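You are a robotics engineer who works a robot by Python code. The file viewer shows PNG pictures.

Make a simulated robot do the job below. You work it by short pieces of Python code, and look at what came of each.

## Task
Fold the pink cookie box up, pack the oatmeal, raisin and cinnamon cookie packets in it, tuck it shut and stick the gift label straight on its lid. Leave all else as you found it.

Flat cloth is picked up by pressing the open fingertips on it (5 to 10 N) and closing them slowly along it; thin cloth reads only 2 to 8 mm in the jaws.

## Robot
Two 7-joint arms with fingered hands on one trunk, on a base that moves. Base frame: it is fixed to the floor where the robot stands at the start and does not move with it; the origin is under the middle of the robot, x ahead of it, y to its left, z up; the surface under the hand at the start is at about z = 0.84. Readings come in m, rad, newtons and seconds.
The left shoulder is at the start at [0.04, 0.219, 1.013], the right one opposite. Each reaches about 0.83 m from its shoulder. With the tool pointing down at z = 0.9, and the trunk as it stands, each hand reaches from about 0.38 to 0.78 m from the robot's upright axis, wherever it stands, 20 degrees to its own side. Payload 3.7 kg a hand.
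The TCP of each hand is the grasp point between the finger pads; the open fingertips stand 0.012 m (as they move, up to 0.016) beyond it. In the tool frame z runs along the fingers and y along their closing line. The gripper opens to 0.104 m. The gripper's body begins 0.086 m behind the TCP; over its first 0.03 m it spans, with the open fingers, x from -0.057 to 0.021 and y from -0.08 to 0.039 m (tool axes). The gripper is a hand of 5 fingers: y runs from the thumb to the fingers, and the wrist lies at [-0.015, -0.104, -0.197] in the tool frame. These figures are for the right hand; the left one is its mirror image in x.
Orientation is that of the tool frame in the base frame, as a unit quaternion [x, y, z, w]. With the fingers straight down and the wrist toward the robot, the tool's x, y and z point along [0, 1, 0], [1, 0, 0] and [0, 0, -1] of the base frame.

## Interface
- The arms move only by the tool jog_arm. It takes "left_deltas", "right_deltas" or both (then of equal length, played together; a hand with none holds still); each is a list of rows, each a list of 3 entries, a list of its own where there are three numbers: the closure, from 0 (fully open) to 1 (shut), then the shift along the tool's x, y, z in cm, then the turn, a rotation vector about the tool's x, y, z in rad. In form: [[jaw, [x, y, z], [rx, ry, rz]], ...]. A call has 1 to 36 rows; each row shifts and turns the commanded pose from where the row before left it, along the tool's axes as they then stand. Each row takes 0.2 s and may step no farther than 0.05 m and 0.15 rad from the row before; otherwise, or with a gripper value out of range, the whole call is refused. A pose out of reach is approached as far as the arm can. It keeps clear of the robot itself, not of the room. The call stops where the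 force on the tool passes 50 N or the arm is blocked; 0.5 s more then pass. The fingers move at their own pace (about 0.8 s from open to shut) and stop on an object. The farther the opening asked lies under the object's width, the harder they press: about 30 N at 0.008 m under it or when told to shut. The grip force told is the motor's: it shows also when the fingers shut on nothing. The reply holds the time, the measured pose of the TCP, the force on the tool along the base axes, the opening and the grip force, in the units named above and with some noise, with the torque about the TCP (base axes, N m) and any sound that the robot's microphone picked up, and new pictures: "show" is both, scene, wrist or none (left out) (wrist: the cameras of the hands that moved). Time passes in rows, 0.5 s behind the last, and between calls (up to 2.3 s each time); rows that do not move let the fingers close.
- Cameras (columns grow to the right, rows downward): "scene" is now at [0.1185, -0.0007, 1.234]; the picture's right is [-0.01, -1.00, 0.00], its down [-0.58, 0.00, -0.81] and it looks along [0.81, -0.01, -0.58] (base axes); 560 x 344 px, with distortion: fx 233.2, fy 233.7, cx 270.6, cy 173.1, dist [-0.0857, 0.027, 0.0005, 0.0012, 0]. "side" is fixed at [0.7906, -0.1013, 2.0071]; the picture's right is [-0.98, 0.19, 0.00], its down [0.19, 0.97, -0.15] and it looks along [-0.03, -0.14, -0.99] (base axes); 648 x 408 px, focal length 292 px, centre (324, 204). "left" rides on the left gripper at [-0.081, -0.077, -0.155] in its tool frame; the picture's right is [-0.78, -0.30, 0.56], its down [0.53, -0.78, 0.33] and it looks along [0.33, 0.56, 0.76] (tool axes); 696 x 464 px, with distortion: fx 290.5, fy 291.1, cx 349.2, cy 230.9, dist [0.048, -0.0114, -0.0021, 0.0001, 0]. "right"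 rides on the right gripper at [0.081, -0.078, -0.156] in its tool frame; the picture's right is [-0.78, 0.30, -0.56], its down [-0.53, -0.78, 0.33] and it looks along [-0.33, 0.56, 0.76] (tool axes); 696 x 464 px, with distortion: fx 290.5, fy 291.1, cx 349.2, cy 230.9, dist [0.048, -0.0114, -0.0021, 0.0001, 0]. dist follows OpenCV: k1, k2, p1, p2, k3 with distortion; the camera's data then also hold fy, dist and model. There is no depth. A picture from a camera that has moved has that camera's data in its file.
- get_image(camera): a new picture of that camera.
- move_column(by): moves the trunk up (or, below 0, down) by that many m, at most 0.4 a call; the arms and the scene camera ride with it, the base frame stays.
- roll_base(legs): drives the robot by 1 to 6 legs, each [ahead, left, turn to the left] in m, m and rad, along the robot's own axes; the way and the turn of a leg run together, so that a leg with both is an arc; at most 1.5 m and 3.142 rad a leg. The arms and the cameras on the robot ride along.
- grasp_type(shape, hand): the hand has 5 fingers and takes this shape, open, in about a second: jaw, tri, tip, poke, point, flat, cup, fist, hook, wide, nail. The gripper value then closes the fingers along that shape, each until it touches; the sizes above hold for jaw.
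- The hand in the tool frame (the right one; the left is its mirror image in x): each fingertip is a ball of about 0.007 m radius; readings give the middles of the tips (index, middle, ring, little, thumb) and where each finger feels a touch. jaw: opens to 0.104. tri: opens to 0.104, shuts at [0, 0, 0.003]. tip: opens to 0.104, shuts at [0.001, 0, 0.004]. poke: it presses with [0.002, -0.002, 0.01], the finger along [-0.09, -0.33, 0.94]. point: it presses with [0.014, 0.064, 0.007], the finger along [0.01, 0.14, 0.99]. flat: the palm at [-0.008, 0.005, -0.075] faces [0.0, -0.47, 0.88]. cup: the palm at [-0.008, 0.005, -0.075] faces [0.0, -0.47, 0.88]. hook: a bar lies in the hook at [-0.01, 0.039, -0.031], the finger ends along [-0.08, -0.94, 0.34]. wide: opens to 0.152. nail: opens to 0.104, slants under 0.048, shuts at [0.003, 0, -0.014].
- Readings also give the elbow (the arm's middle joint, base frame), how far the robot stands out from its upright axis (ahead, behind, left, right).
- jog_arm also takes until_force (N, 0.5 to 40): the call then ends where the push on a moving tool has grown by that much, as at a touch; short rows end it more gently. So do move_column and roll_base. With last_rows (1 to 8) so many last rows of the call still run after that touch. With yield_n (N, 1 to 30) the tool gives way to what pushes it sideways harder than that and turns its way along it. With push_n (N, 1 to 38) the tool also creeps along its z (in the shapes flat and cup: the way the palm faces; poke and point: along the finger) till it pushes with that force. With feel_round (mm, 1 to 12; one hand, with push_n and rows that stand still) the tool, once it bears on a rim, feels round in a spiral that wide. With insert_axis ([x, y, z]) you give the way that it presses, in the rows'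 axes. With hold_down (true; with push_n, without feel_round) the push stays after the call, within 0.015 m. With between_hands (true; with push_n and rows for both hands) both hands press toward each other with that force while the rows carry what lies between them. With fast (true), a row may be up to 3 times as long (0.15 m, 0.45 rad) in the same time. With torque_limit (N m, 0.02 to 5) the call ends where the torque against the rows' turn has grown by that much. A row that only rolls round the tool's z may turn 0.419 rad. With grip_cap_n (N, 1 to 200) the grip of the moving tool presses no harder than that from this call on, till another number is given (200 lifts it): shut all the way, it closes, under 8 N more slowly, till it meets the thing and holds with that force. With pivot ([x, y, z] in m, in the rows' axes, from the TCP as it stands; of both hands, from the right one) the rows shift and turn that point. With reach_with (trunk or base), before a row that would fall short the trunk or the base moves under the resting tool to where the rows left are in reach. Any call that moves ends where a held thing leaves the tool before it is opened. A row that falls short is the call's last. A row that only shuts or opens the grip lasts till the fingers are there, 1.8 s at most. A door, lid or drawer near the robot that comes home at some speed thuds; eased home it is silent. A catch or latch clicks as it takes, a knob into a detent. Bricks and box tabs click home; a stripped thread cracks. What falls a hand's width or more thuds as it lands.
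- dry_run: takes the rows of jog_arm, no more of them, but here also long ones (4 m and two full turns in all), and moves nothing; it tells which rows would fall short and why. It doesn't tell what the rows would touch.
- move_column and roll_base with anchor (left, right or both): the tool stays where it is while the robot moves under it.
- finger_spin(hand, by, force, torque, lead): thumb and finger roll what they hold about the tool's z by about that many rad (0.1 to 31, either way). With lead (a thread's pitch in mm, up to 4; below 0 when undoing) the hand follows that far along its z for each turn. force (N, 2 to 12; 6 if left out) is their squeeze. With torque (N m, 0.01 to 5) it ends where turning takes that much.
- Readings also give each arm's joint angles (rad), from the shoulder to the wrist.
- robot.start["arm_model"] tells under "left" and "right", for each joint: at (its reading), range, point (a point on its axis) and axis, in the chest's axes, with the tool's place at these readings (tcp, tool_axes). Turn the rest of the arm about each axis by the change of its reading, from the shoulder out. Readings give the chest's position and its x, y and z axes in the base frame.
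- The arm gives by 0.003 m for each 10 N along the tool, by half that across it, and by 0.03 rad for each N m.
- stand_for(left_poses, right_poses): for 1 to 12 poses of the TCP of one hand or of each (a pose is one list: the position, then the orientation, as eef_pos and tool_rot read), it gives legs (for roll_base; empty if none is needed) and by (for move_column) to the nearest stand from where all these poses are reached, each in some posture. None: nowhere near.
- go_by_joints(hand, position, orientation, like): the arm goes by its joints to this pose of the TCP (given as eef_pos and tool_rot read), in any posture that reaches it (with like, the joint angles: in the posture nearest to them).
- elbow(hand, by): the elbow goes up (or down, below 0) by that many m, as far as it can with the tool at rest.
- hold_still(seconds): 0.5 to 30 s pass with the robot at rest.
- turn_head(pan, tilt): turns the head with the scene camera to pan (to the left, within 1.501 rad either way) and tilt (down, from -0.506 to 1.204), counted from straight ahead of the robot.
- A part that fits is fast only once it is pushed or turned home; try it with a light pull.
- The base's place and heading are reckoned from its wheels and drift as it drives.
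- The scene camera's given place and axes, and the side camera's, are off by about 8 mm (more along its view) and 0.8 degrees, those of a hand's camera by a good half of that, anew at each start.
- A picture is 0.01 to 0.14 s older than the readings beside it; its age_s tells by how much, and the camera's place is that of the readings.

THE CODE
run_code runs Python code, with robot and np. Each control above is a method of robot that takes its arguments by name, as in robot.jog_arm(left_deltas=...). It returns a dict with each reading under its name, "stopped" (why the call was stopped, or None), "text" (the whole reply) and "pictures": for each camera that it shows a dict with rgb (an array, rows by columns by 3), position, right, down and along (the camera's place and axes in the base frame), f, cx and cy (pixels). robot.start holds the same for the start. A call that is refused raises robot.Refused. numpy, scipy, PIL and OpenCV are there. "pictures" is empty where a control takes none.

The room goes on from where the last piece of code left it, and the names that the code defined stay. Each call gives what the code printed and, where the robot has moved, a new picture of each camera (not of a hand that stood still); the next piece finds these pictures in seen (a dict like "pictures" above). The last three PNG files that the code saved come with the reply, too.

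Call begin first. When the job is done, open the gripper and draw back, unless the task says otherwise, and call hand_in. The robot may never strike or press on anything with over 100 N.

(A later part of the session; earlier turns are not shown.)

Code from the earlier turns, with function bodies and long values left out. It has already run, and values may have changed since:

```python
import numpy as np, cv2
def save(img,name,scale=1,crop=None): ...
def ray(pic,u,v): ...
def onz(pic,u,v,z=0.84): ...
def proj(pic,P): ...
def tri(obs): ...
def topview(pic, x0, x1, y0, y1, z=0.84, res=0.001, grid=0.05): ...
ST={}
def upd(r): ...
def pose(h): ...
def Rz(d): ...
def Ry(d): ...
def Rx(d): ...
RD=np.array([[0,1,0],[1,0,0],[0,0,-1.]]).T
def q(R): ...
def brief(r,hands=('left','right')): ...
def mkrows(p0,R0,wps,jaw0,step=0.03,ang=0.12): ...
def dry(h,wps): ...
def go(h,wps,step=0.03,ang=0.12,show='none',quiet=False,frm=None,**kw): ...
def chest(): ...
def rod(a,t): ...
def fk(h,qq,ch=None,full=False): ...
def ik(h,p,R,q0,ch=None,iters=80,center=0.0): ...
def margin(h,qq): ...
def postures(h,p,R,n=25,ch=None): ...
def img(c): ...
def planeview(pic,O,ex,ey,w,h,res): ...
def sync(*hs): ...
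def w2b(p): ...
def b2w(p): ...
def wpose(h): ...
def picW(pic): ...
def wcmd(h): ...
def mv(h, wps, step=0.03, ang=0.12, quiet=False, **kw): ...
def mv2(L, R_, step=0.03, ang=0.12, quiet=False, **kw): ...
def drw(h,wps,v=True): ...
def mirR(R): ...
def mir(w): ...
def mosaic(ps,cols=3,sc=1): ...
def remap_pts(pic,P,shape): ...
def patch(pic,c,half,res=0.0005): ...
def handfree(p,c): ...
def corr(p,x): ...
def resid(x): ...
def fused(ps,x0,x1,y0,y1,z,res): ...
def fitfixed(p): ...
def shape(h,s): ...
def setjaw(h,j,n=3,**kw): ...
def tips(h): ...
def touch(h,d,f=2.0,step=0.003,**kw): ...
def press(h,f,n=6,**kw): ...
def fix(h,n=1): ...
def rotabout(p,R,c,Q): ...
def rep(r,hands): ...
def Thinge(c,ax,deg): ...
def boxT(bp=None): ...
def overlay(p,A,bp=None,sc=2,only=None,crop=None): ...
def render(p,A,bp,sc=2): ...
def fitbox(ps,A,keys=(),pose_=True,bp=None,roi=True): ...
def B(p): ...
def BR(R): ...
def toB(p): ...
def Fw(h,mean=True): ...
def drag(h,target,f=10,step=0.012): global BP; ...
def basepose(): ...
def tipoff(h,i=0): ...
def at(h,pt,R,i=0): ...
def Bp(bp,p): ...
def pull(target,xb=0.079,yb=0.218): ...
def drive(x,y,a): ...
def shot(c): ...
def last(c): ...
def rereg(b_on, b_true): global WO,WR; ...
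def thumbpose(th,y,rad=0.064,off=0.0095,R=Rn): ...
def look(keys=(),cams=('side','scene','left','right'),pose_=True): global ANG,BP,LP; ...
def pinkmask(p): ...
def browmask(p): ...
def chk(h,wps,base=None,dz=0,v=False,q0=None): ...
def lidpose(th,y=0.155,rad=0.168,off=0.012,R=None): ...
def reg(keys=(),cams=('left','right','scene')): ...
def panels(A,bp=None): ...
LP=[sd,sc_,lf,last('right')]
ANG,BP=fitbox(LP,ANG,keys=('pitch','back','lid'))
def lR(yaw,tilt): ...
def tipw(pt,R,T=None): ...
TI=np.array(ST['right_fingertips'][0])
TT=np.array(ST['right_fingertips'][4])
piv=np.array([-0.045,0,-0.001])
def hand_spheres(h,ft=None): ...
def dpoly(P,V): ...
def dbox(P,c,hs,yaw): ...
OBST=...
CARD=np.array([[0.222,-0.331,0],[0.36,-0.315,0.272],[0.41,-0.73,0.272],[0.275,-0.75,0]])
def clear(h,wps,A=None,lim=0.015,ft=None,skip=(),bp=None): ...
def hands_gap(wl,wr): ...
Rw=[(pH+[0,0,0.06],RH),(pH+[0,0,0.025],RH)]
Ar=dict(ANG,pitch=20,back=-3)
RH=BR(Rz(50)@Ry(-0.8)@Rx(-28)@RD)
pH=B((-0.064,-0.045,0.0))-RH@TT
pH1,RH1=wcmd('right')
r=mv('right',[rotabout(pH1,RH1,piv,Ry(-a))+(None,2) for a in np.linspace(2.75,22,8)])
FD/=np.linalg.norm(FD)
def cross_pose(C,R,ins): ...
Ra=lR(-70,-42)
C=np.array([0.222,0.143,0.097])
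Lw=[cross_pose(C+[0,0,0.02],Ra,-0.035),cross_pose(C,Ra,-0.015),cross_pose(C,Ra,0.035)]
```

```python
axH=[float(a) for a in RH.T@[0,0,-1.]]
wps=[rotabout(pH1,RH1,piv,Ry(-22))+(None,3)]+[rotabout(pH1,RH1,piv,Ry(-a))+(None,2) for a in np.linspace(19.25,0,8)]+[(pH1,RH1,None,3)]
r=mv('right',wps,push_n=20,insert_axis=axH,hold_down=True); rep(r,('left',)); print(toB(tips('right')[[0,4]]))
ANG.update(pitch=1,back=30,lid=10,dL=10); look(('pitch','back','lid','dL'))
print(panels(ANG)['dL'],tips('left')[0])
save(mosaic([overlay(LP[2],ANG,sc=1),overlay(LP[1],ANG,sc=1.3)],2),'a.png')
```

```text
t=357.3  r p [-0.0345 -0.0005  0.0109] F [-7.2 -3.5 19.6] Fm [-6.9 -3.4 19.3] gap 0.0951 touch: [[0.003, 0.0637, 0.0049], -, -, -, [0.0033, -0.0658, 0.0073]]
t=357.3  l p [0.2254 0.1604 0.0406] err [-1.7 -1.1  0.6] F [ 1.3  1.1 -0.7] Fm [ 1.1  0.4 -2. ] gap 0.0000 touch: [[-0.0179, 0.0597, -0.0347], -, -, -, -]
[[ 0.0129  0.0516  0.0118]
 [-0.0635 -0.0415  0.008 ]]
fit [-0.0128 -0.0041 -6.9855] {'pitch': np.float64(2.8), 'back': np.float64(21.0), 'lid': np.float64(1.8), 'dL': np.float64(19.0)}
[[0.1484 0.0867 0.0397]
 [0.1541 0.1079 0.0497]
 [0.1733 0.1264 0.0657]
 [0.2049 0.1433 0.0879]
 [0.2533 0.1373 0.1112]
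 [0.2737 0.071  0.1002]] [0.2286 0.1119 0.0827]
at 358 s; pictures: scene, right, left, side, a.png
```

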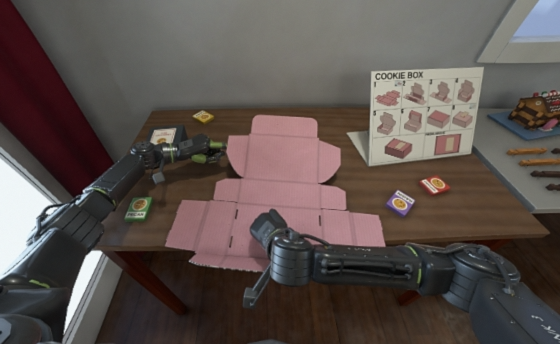

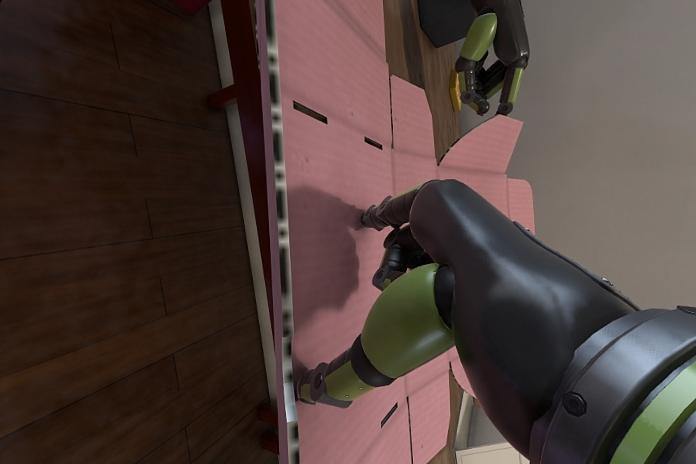

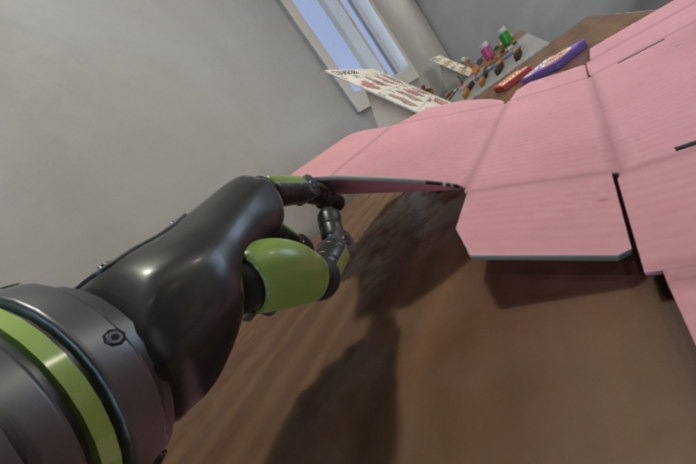

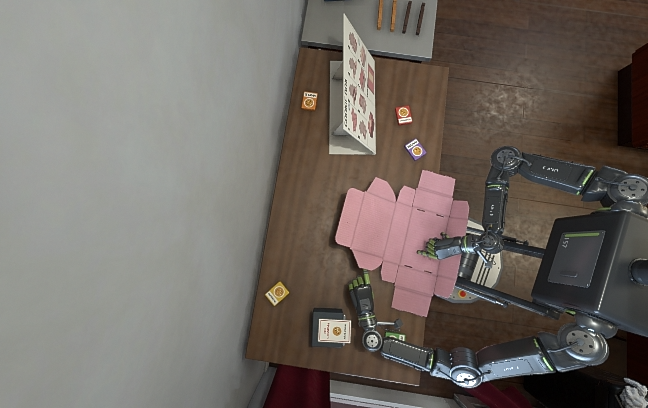

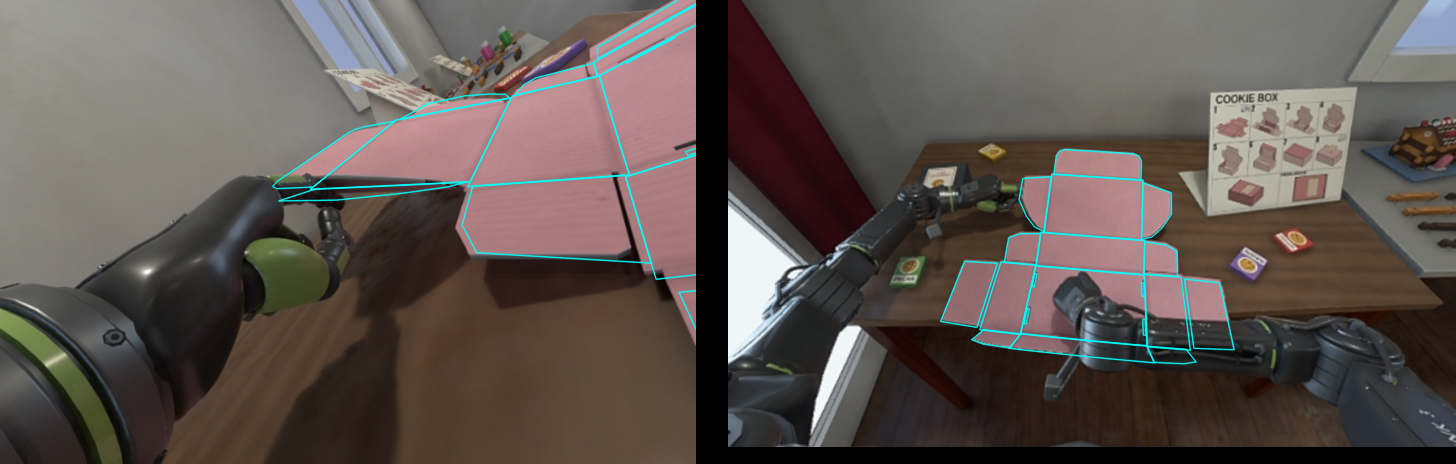

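```python
def lidtip(th,y,yaw,tilt,rad=0.16,off=0.010):
    t=np.radians(th); c=np.array([0.0765+rad*np.cos(t)+off*np.sin(t),y,0.001+rad*np.sin(t)-off*np.cos(t)])
    return tipw(B(c),BR(lR(yaw,tilt)))
Lw=[lidtip(30,0.125,-63,-41,0.168),lidtip(33,0.10,-64,-40,0.165),lidtip(42,0.095,-68,-38),lidtip(52,0.092,-74,-35),lidtip(65,0.09,-80,-32)]
clear('left',Lw,skip=('dL','lid','tuck'),lim=0.03)
if drw('left',Lw):
    for k in (2,4,5):
        mv('left',Lw[{2:0,4:2,5:4}[k]:k],step=0.01); rep(ST,('right',))
ANG.update(pitch=1,back=60,lid=6,dL=20); look(('back','lid','dL'))
save(mosaic([overlay(LP[2],ANG,sc=1),overlay(LP[1],ANG,sc=1.3)],2),'a.png')
```

```text
l clear: disp 19mm palm@0
left every row is in reach
t=362.1  l p [0.2145 0.1191 0.0452] err [-0.7  2.2  0.1] F [ 3.1  3.6 -1.8] gap 0.0000 touch: [[-0.0195, 0.0648, -0.0177], -, -, -, -]
t=362.1  r p [-0.0321 -0.0021  0.011 ] err [ 2.4 -1.6  0.1] F [-2.9 -4.2 21.2] Fm [-6.9 -3.4 19.3] gap 0.0947 touch: [[0.0012, 0.064, 0.0056], -, -, -, [0.0049, -0.066, 0.0074]]
t=363.8  l p [0.184  0.1187 0.0895] err [-1.1  2.4  1.7] F [ 2.   1.1 -1.8] gap 0.0959 touch: [[-0.0212, 0.0624, -0.02], -, -, -, -]
t=363.8  r p [-0.0302 -0.0024  0.0122] err [ 4.3 -1.9  1.3] 1.0deg F [-1.6 -4.3 21.8] Fm [-6.9 -3.4 19.3] gap 0.0949 touch: [[0.0025, 0.0636, 0.0043], -, -, -, [0.0049, -0.0661, 0.0071]]
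t=365.2  l p [0.1615 0.121  0.1119] err [0.8 2.2 0.6] F [ 1.5  0.2 -1.2] gap 0.0959 touch: [[-0.0199, 0.0606, -0.0238], -, -, -, -]
t=365.2  r p [-0.0301 -0.0022  0.0122] err [ 4.4 -1.8  1.3] 1.2deg F [-0.5 -3.4 20.9] Fm [-6.9 -3.4 19.3] gap 0.0949 touch: [[0.0026, 0.063, 0.0051], -, -, -, [0.0055, -0.0657, 0.0072]]
fit [-0.0085 -0.0064 -9.0144] {'back': np.float64(64.9), 'lid': np.float64(7.9), 'dL': np.float64(26.6)}
at 366 s; pictures: scene, right, left, side, a.png
```

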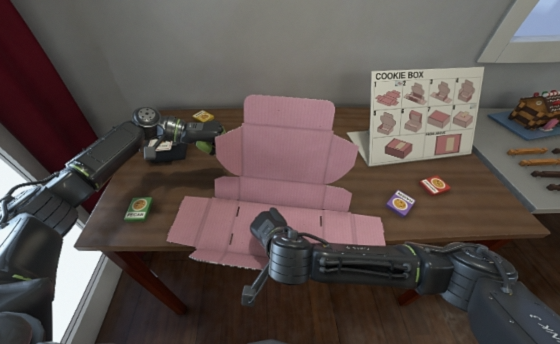

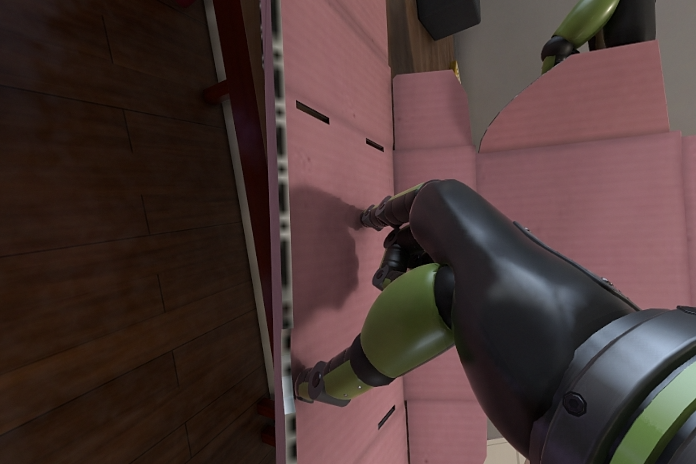

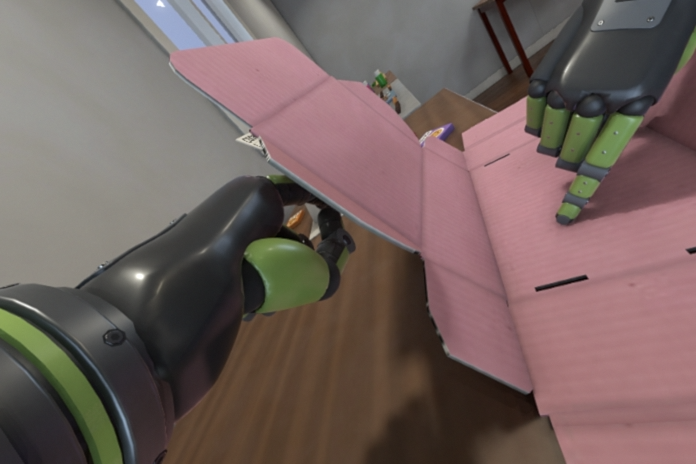

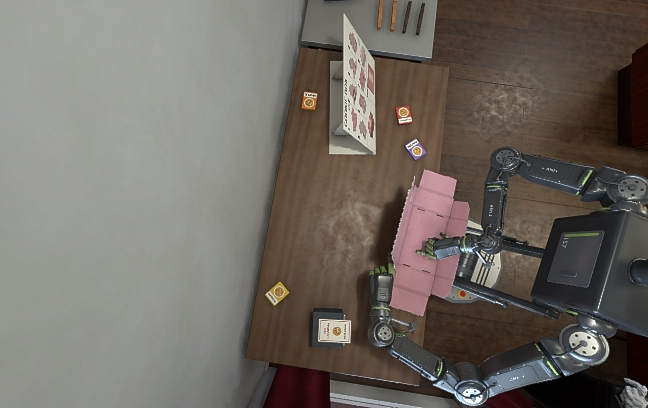

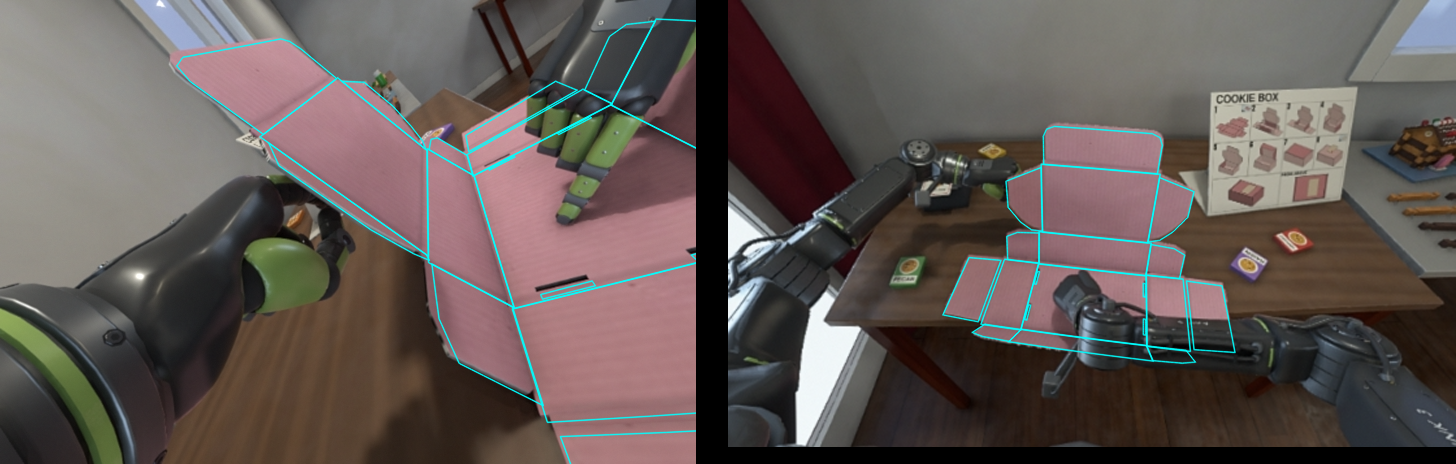

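```python
ANG['pitch']=2.5
Lw=[lidtip(78,0.09,-86,-28,0.15),lidtip(92,0.09,-90,-24,0.145),lidtip(104,0.09,-90,-20,0.145),lidtip(114,0.09,-90,-18,0.145)]
clear('left',Lw,skip=('dL','lid','tuck'),lim=0.03); print(hands_gap(Lw[-1],wpose('right')))
clear('right',[wpose('right')],A=dict(ANG,back=113,lid=10),skip=('table','base'))
if drw('left',Lw):
    mv('left',Lw[:2],step=0.012); mv('left',Lw[2:],step=0.012); rep(ST,('right',))
    ANG.update(back=108,lid=8,dL=15); look(('pitch','back','lid','dL'))
    save(mosaic([overlay(LP[2],ANG,sc=1),overlay(LP[1],ANG,sc=1.3)],2),'a.png')
    mv('left',[lidtip(100,0.09,-90,-20,0.145),lidtip(88,0.09,-90,-24,0.145),lidtip(74,0.09,-88,-26,0.145)],step=0.012)
    ANG.update(back=88,lid=0,dL=10,pitch=0); look(('back','lid','dL'))
    save(mosaic([overlay(LP[2],ANG,sc=1),overlay(LP[1],ANG,sc=1.3)],2),'b.png')
```

```text
l clear: ok
59mm index/palm
r clear: front 11mm thumb@0, lid 10mm palm@0
left every row is in reach
t=370.0  l p [0.1078 0.1219 0.1232] err [ 0.1 -0.4 -0.1] F [ 1.5 -0.4  0.5] gap 0.0959 touch: [[-0.0197, 0.0622, -0.0001], -, -, -, -]
t=371.7  l p [0.0536 0.1351 0.1212] err [-0.4  2.2  0.8] F [ 1.1 -1.   0.4] gap 0.0000 touch: [[-0.0192, 0.0633, 0.0031], -, -, -, -]
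t=371.7  r p [-0.0313 -0.0009  0.0111] err [ 3.2 -0.4  0.2] 1.1deg F [-1.  -1.6 17.8] Fm [-6.9 -3.4 19.3] gap 0.0939 touch: [[0.0027, 0.0617, 0.0048], -, -, -, [0.0036, -0.0656, 0.0066]]
fit [-0.0072 -0.0068 -8.6606] {'pitch': np.float64(3.5), 'back': np.float64(105.5), 'lid': np.float64(9.5), 'dL': np.float64(21.1)}
t=377.2  l p [0.1495 0.117  0.113 ] err [-0.9  1.2  0.3] F [ 0.2 -0.3  0.2] gap 0.0000
fit [-0.0085 -0.0071 -8.8879] {'back': np.float64(77.2), 'lid': np.float64(0.9), 'dL': np.float64(24.5)}
at 378 s; pictures: scene, left, side, a.png, b.png
```

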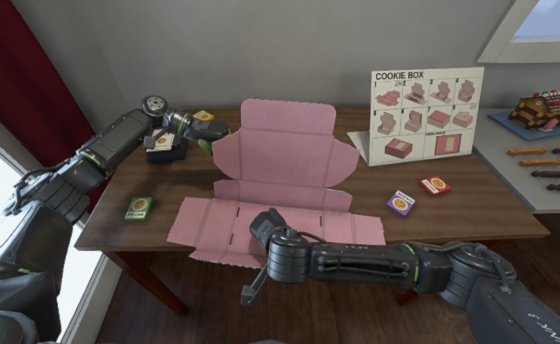

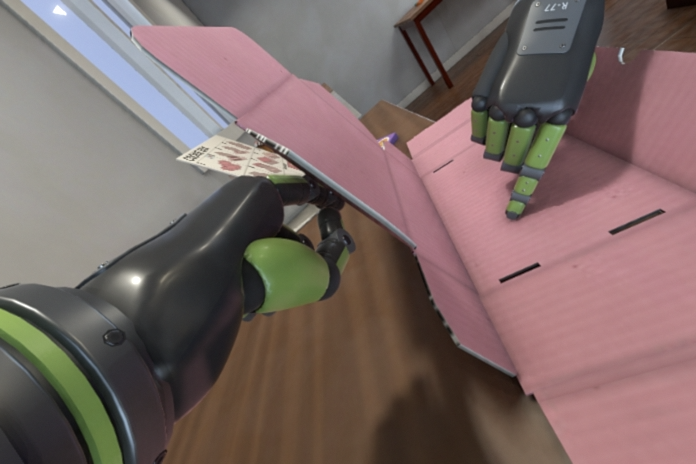

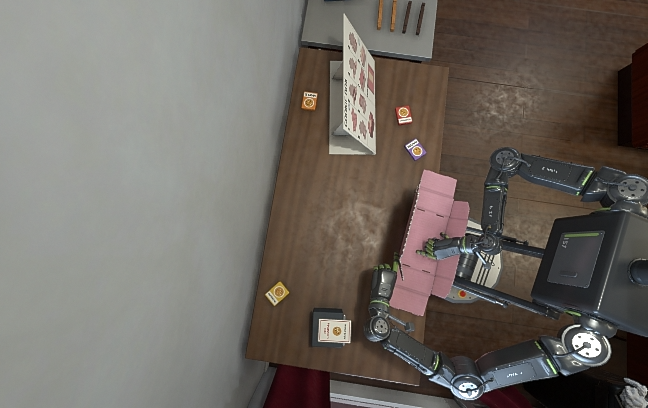

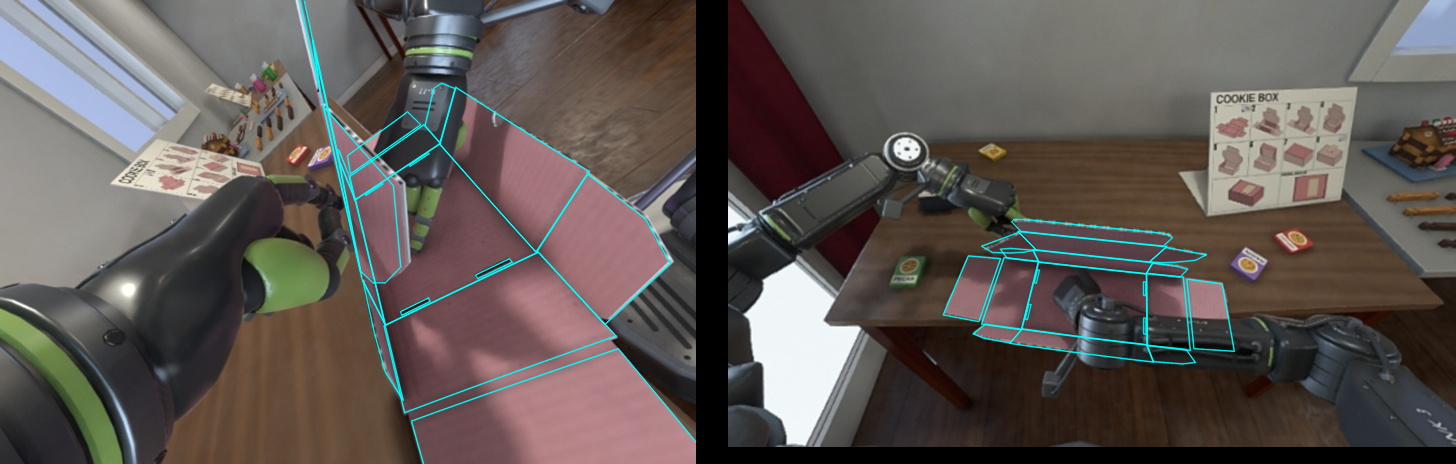

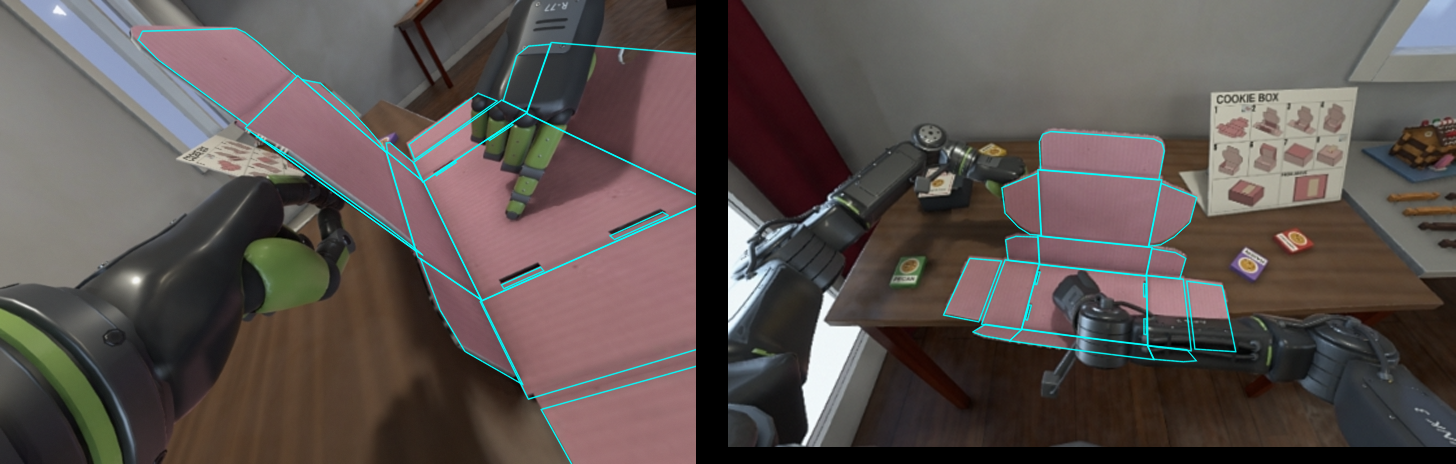

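```python
ANG['pitch']=0
def holdpose(h,c,yaw,roll,tilt=-0.6):
    # thumb and index on the floor; c = middle between the tips (box frame); right-hand angles, mirrored for the left
    R=Rz(yaw)@Ry(tilt)@Rx(-roll)@RD
    if h=='left': R=mirR(R)
    R=BR(R); ft=np.array(ST[h+'_fingertips']); m=(ft[0]+ft[4])/2
    return (B((c[0],c[1],0.009))-R@m,R)
for c,yaw,roll in(((0.0,0.02),90,30),((0.0,0.02),90,40),((0.0,0.02),80,38),((-0.005,0.02),75,38)):
    w=holdpose('right',c,yaw,roll); print(c,yaw,roll,chk('right',[w]))
    clear('right',[w],A=dict(ANG,back=121,lid=11),skip=('table','base'),lim=0.03)
    print(hands_gap(lidtip(127,0.09,-90,-18,0.145),w))
```

```text
(0.0, 0.02) 90 30 0.66(j4)
r clear: front 26mm cam@0, back 18mm little@0, lid -33mm wrist@0, tuck -41mm wrist@0, dR -16mm wrist@0
24mm index/palm
(0.0, 0.02) 90 40 0.60(j4)
r clear: front 19mm cam@0, back 30mm little@0, lid -2mm wrist@0, tuck -8mm wrist@0, dR 8mm wrist@0
30mm index/palm
(0.0, 0.02) 80 38 0.59(j4)
r clear: back 23mm little@0, lid -0mm palm@0, tuck -2mm wrist@0, dR 27mm wrist@0
24mm index/palm
(-0.005, 0.02) 75 38 0.58(j4)
r clear: back 25mm little@0, lid 2mm palm@0, tuck 7mm wrist@0
23mm index/palm
at 378 s; pictures: none, as the robot has not moved
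```

```python
Lw=[lidtip(92,0.09,-90,-22,0.145),lidtip(104,0.09,-90,-20,0.12),lidtip(108,0.085,-90,-20,0.085),lidtip(112,0.085,-90,-20,0.068),lidtip(121,0.085,-90,-20,0.068)]
clear('left',Lw[-1:],A=dict(ANG,back=121,lid=3),lim=0.02); print(hands_gap(Lw[-1],wpose('right')))
if drw('left',Lw):
    mv('left',Lw[:4],step=0.012); mv('left',Lw[4:],step=0.005); rep(ST,('right',))
    ANG.update(back=118,lid=3,pitch=1); look(('pitch','back','lid'))
    save(mosaic([overlay(LP[2],ANG,sc=1),overlay(LP[1],ANG,sc=1.3)],2),'a.png')
    mv('left',[lidtip(100,0.085,-90,-20,0.07),lidtip(72,0.085,-90,-20,0.085)],step=0.008)
    ANG.update(back=88,lid=0); look(('pitch','back','lid'))
    save(mosaic([overlay(LP[2],ANG,sc=1),overlay(LP[1],ANG,sc=1.3)],2),'b.png')
```

```text
l clear: back 1mm index@0, lid 4mm index@0, eBL 9mm thumb@0, dL 10mm thumb@0
43mm index/index
left every row is in reach
t=383.2  l p [0.0831 0.1223 0.0507] err [-2.9  0.6  2. ] F [1.7 0.4 1.9] gap 0.0000 touch: [[-0.0192, 0.0643, 0.0023], -, -, -, -]
t=384.4  l p [0.0734 0.1259 0.0477] err [-2.4  2.6  2.3] F [ 1.7 -1.4  1.8] gap 0.0959 touch: [[-0.018, 0.0628, 0.0034], -, -, -, [-0.021, 0.0076, -0.0201]]
t=384.4  r p [-0.0346 -0.0003  0.0102] err [-0.1  0.2 -0.7] 1.3deg F [-2.3  2.8 19.9] Fm [-6.9 -3.4 19.3] gap 0.0940 touch: [[0.0017, 0.0619, 0.0054], -, -, -, [0.0006, -0.0642, 0.0063]]
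fit [-0.0084 -0.0054 -8.5218] {'pitch': np.float64(0.9), 'back': np.float64(118.6), 'lid': np.float64(4.1)}
t=389.5  l p [0.1346 0.1173 0.0599] err [-2.1  1.   0.2] F [-0.5 -0.4 -0.3] gap 0.0000
fit [-0.0079 -0.0064 -8.6884] {'pitch': np.float64(1.7), 'back': np.float64(90.3), 'lid': np.float64(2.9)}
at 390 s; pictures: scene, left, side, a.png, b.png
```

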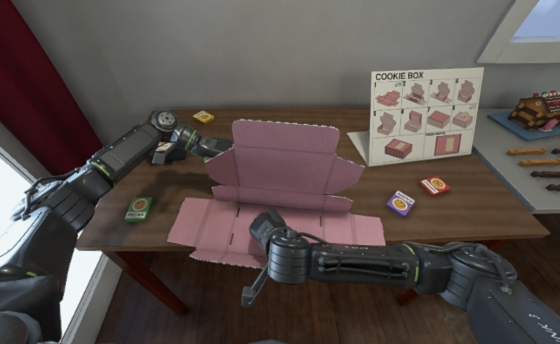

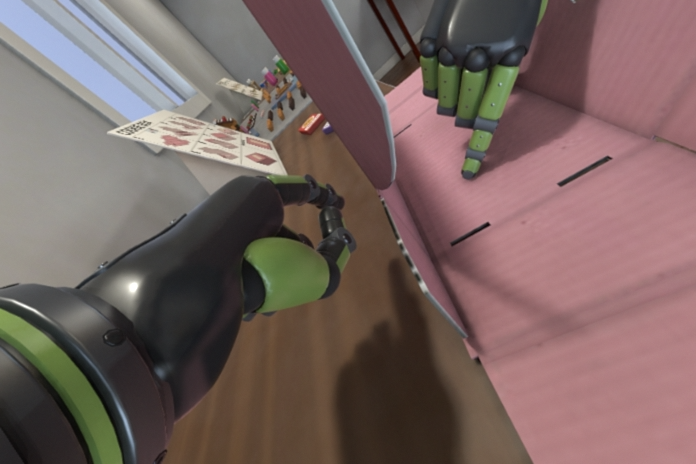

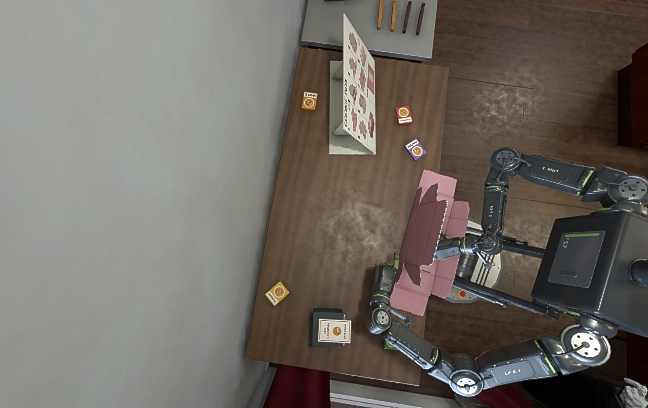

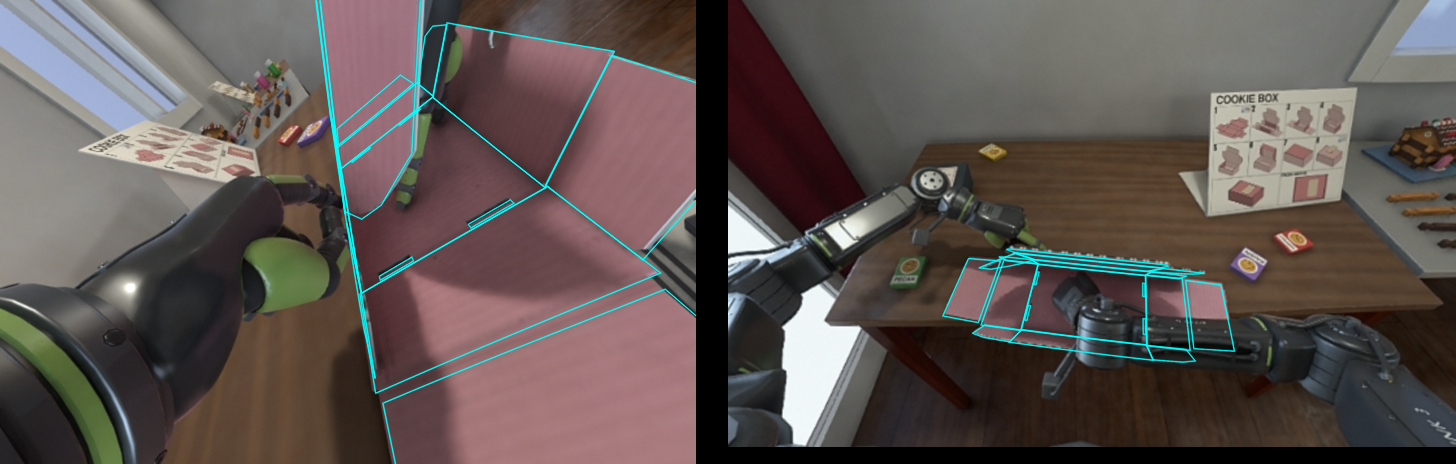

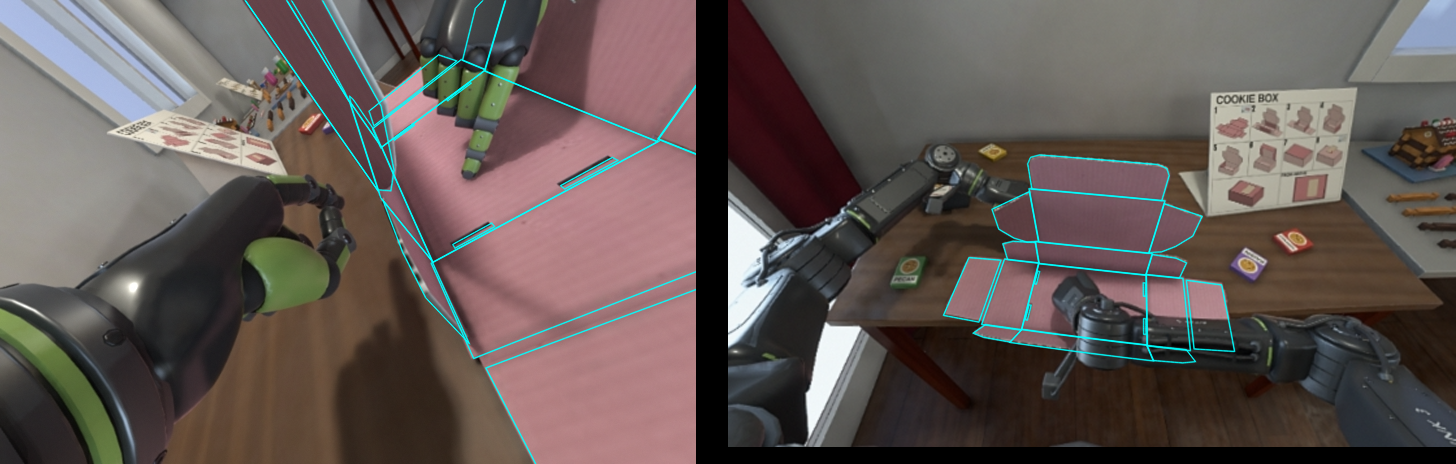

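```python
sync(); p,R=wcmd('right'); ti=tips('right')[0]
w=rotabout(p+[0,0,0.001],R,ti,Ry(5)); mv('right',[w+(None,3)],quiet=True)
r=press('right',5,n=4,insert_axis=[float(a) for a in w[1].T@[0,0,-1.]],hold_down=True)
ANG.update(pitch=0)
Rb=BR(lR(-15,0))
Lw=[lidtip(72,0.15,-90,-20,0.11),tipw(B((0.11,0.225,0.12)),BR(lR(-70,-10))),tipw(B((0.092,0.235,0.07)),Rb),tipw(B((0.089,0.235,0.022)),Rb)]
clear('left',Lw,lim=0.02)
if drw('left',Lw):
    mv('left',Lw,step=0.02,quiet=True); fix('left'); touch('left',(0,0,-0.022),2)
    look(('back',),cams=('side','scene','left'))
    pv_=tips('right')[0]*[1,1,0]; t=tips('left')[0]; p,R=wcmd('left')
    g0=B((0.079,0.235,0)); g1=pv_+Rz(-BP[2])@(g0-pv_)
    mv('left',[(p+(g0-t)*[1,1,0],R),(p+(g1-t)*[1,1,0],R)],step=0.005,push_n=2.5)
    BP=np.r_[(pv_+Rz(-BP[2])@(np.array([BP[0],BP[1],0])-pv_))[:2],0]
    look(('back',))
```

```text
t=394.9  r p [-0.0329 -0.0017  0.0124] F [-0.8  1.2  4.7] Fm [-1.   0.1  7.3] gap 0.0935 touch: [[0.0035, 0.0608, 0.0055], -, -, -, [0.0066, -0.0619, 0.0088]]
l clear: table 17mm index@3, iL 20mm index@3
left every row is in reach
t=403.4 STOP: stopped in row 8 (left hand): the force on the tool changed by as much as was asked; the commanded pose now li  l p [0.0648 0.2488 0.0058] F [0.4 0.7 2.2] gap 0.0000 touch: [[-0.0138, 0.0627, 0.0053], -, -, -, -]
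fit [-0.006  -0.0067 -8.5513] {'back': np.float64(90.4)}
t=405.7  l p [0.0332 0.263  0.0041] F [ 3.3 -0.4  4.3] gap 0.0000 touch: [[-0.015, 0.0623, 0.004], -, -, -, -]
fit [-0.0054 -0.0094 -3.353 ] {'back': np.float64(87.8)}
at 406 s; pictures: scene, right, left, side
```

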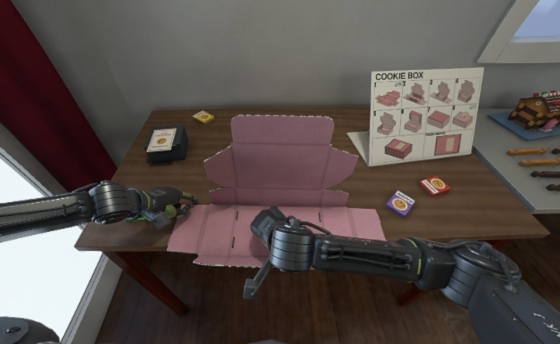

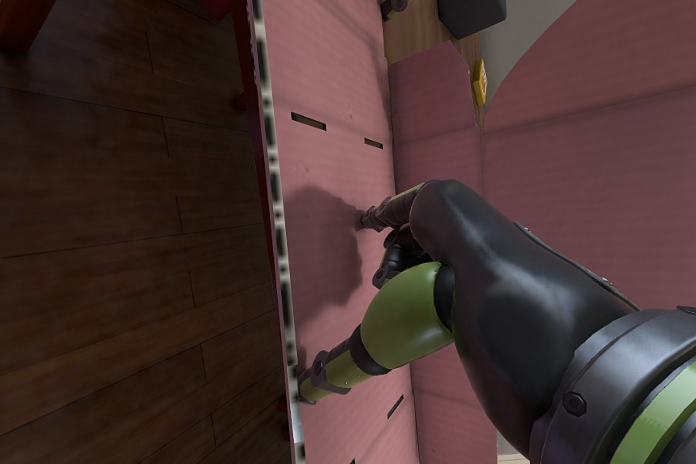

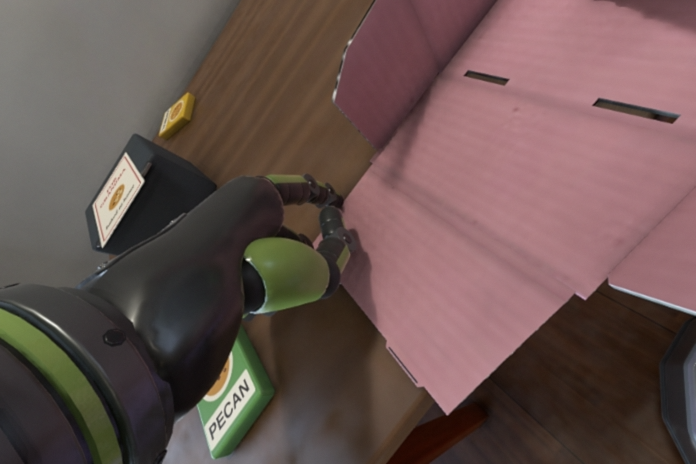

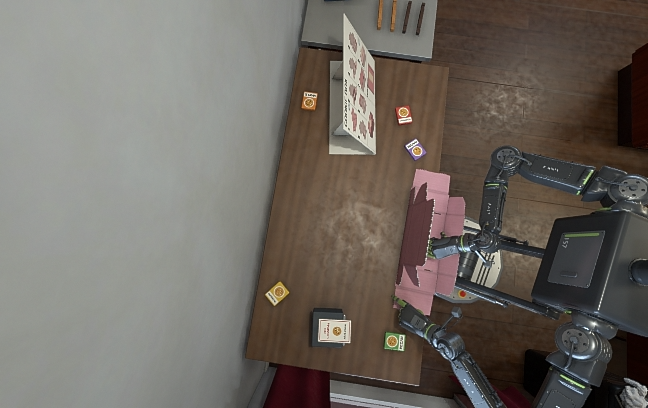

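```python
print(toB(tips('left')[0]))
p,R=wcmd('left'); mv('left',[(p+[-0.010,0.002,0],R)],step=0.003,push_n=3)
sync(); p,R=wcmd('left'); mv('left',[(p+[0.004,0,0.01],R),(p+[0,0.02,0.1],R),((-0.02,0.3,0.2),lR(-25,-10))],quiet=True)
p,R=wcmd('right'); Rw=[(p+[0,0,0.02],R),(p+[-0.01,-0.01,0.10],R),((-0.06,-0.16,0.2),lR(25,-10))]
clear('right',Rw[1:]); mv('right',Rw,quiet=True)
look(('back','front'))
drive(-0.56,-0.01,0); upd(robot.turn_head(pan=0,tilt=0.72)); reg(('back','front'))
```

```text
[0.0765 0.2386 0.0048]
t=407.0  l p [0.0226 0.2672 0.0057] F [ 4.3 -0.8  3.8] gap 0.0000 touch: [[-0.0148, 0.0607, 0.0044], -, -, -, -]
r clear: ok
fit [-0.0037 -0.0112 -0.1431] {'back': np.float64(87.1), 'front': np.float64(50.3)}
None [-0.5559 -0.0121 -0.4492]
fit [-0.0031 -0.0149 -0.4344] {'back': np.float64(87.4), 'front': np.float64(49.7)}
at 420 s; pictures: scene, right, left, side
```

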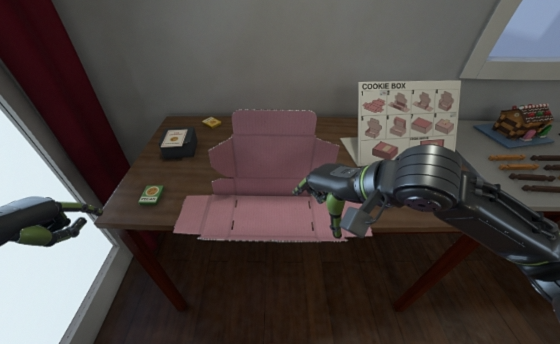

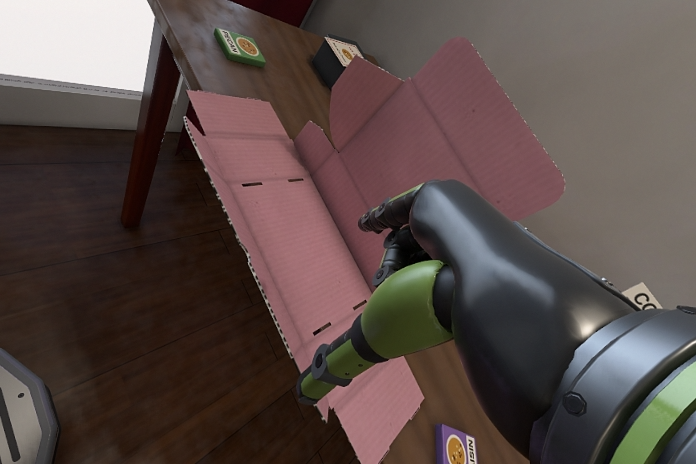

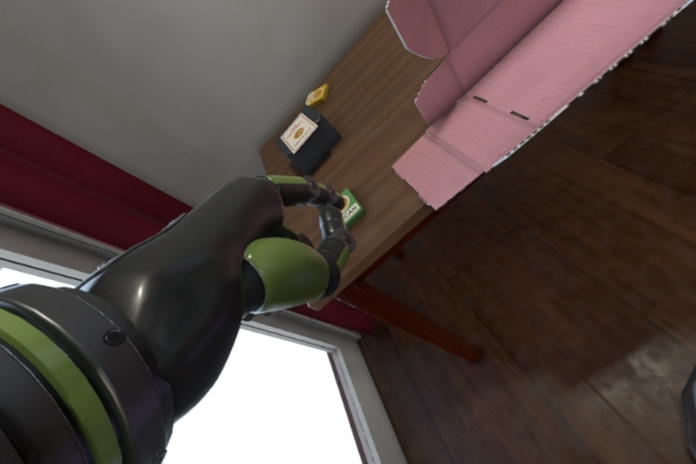

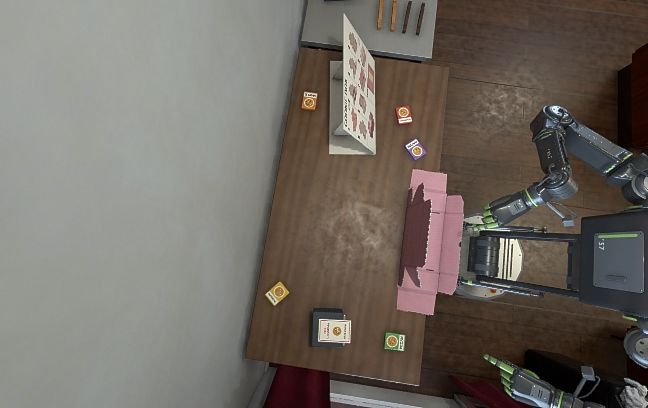

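```python
def dohold(h,c,yaw,roll,f=20,via=None,tilt=-0.6):
    w=holdpose(h,c,yaw,roll,tilt); sync(h)
    wps=(via or [])+[(w[0]+[0,0,0.11],w[1]),(w[0]+[0,0,0.016],w[1])]
    clear(h,wps+[w],skip=('table','base'),lim=0.012)
    if not drw(h,wps+[w],False): raise Exception('reach')
    mv(h,wps,quiet=True); fix(h); p,R=wcmd(h)
    mv(h,[(p+[0,0,-0.024],R)],step=0.003,until_force=2.5,quiet=True)
    return press(h,f,insert_axis=[float(a) for a in w[1].T@[0,0,-1.]],hold_down=True)
def fronttip(th,y,rad=0.062,off=0.009,yaw=-40,tilt=-45):
    t=np.radians(th); c=np.array([-0.0765-rad*np.cos(t)-off*np.sin(t),y,0.001+rad*np.sin(t)-off*np.cos(t)])
    return tipw(B(c),BR(lR(yaw,tilt)))
w=holdpose('right',(0.018,-0.01),85,8)
clear('right',[w],A=dict(ANG,front=120),skip=('table','base'),lim=0.03)
Lw=[fronttip(t,0.04) for t in(35,50,70,90,105,118)]
for t,l in zip((50,50,70,90,105,118),Lw): clear('left',[l],A=dict(ANG,front=t),lim=0.012)
print(hands_gap(Lw[-1],w),chk('left',Lw))
dohold('right',(0.018,-0.01),85,8,22)
```

```text
r clear: front 27mm thumb@0, back 16mm little@0, lid 16mm palm@0
l clear: ok
l clear: front -2mm index@0, eFL 1mm little@0
l clear: front 0mm index@0, eFL 6mm little@0
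l clear: front 1mm index@0, eFL 11mm little@0
l clear: front 1mm index@0
l clear: front 2mm index@0
46mm index/index 0.51(j4) 0.48(j4) 0.48(j4) 0.52(j4) 0.57(j4) 0.62(j4)
r clear: ok
t=427.6 STOP: stopped in row 8 (right hand): the force on the tool changed by as much as was asked; the commanded pose now l  r p [ 0.0139 -0.0212  0.0113] F [ 1.  -0.6  0.8] gap 0.0981 touch: [-, -, -, -, [0.0006, -0.0599, 0.0083]]
t=429.3  r p [ 0.0134 -0.0187  0.0085] F [-0.7  0.7 20.8] Fm [-1.3  0.6 16. ] gap 0.0911 touch: [[0.0022, 0.0641, 0.0068], -, -, -, [0.0011, -0.0629, 0.0038]]
at 429 s; pictures: scene, right, side
```

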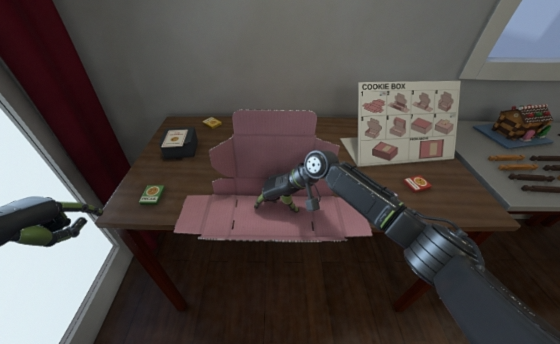

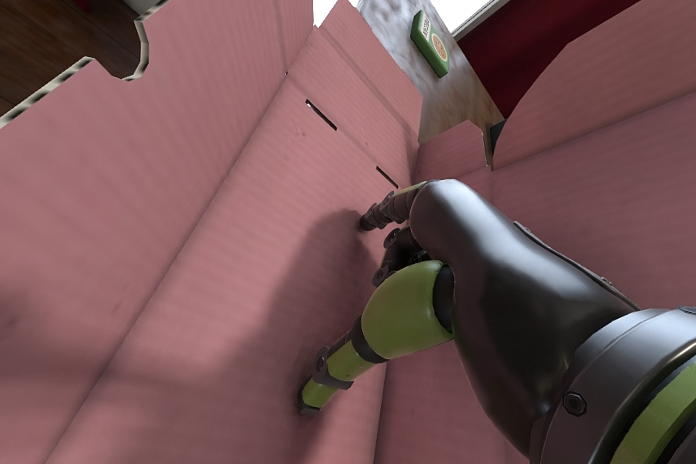

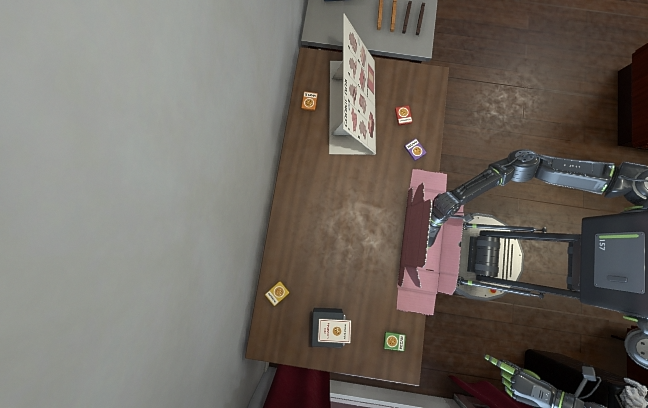

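```python
ft_=lambda t:fronttip(t,0.04,yaw=-28)
pre=[tipw(B((-0.17,0.15,0.15)),lR(-35,-30)),tipw(B((-0.165,0.05,0.05)),lR(-28,-45))]
Lw=[ft_(t) for t in(40,50,60,70,80,90,100,110,118)]
sync('left'); clear('left',pre+Lw[:1])
if drw('left',pre+Lw):
    mv('left',pre+Lw[:1],quiet=True); fix('left')
    mv('left',Lw[1:],step=0.008); print(toB(tips('left')[0]))
    ANG['front']=117; look(('front',))
    mv('left',[ft_(t) for t in(105,90,75,68)],step=0.01)
    ANG['front']=88; look(('front','back'))
    save(mosaic([overlay(LP[2],ANG,sc=1),overlay(LP[3],ANG,sc=1)],2),'a.png')
```

```text
l clear: front 10mm index@2
left left hand would fall short: row 1, 2, 3, 4, 5, 6 (row 1: joint 4 at its end (1 is at the shoulder); short by 0.146 m and 0.419 rad; another posture of the arm reaches the last pose; with reach_with the robot looks for a place from which the rows are in reach)
at 432 s; pictures: scene, side
```

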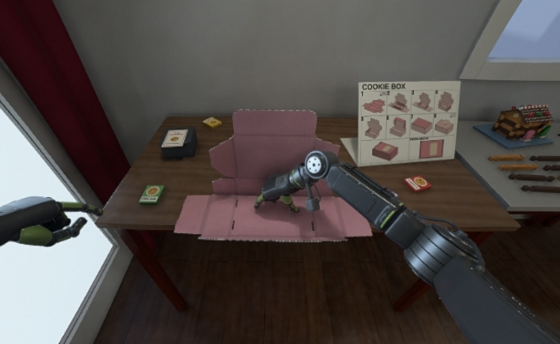

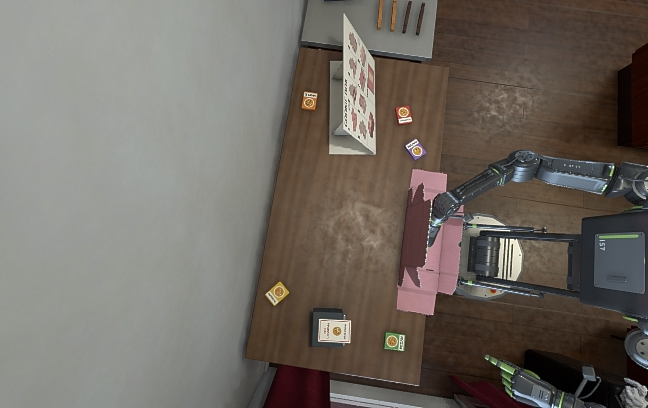

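```python
print(tips('left')[0],ST['left_joint angles'])
pre=[tipw(B((-0.13,0.36,0.10)),lR(-30,-30)),tipw(B((-0.155,0.28,0.045)),lR(-30,-42)),tipw(B((-0.155,0.15,0.04)),lR(-30,-45)),tipw(B((-0.15,0.04,0.035)),lR(-30,-45))]
ft_=lambda t:fronttip(t,0.04,yaw=-30)
Lw=[ft_(t) for t in(40,50,60,70,80,90,100,110,118)]
clear('left',pre+Lw[:1]); print(chk('left',pre+Lw))
if drw('left',pre+Lw):
    mv('left',pre+Lw[:1],quiet=True); fix('left')
    mv('left',Lw[1:],step=0.008); print(toB(tips('left')[0]))
    ANG['front']=117; look(('front',))
    mv('left',[ft_(t) for t in(105,90,75,68)],step=0.01)
    ANG['front']=88; look(('front','back'))
    save(mosaic([overlay(LP[2],ANG,sc=1),overlay(LP[3],ANG,sc=1)],2),'a.png')
```

```text
[-0.173   0.3331  0.2062] [0.763, 2.159, -0.946, 2.438, 1.435, -0.424, 0.449]
l clear: front 10mm index@4
0.58(j4) 0.56(j4) 0.40(j4) 0.39(j4) 0.44(j4) 0.42(j4) 0.41(j4) 0.42(j4) 0.43(j4) 0.45(j4) 0.47(j4) 0.51(j4) 0.54(j4)
left every row is in reach
t=443.7  l p [-0.0918  0.0588  0.0178] err [-1.9 -3.3 -0.9] F [-3.5 -1.6  1.2] gap 0.0000 touch: [[-0.0105, 0.0715, 0.0044], -, -, -, -]
[-0.0568  0.0352  0.0651]
fit [-0.0074 -0.0034 -0.2768] {'front': np.float64(112.4)}
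t=448.3  l p [-0.148   0.0696  0.0136] err [-1.9 -0.8 -0.2] F [-0.5 -0.4 -0.5] gap 0.0000
fit [-0.0029 -0.0054  0.3221] {'front': np.float64(86.9), 'back': np.float64(87.4)}
at 449 s; pictures: scene, left, side, a.png
```

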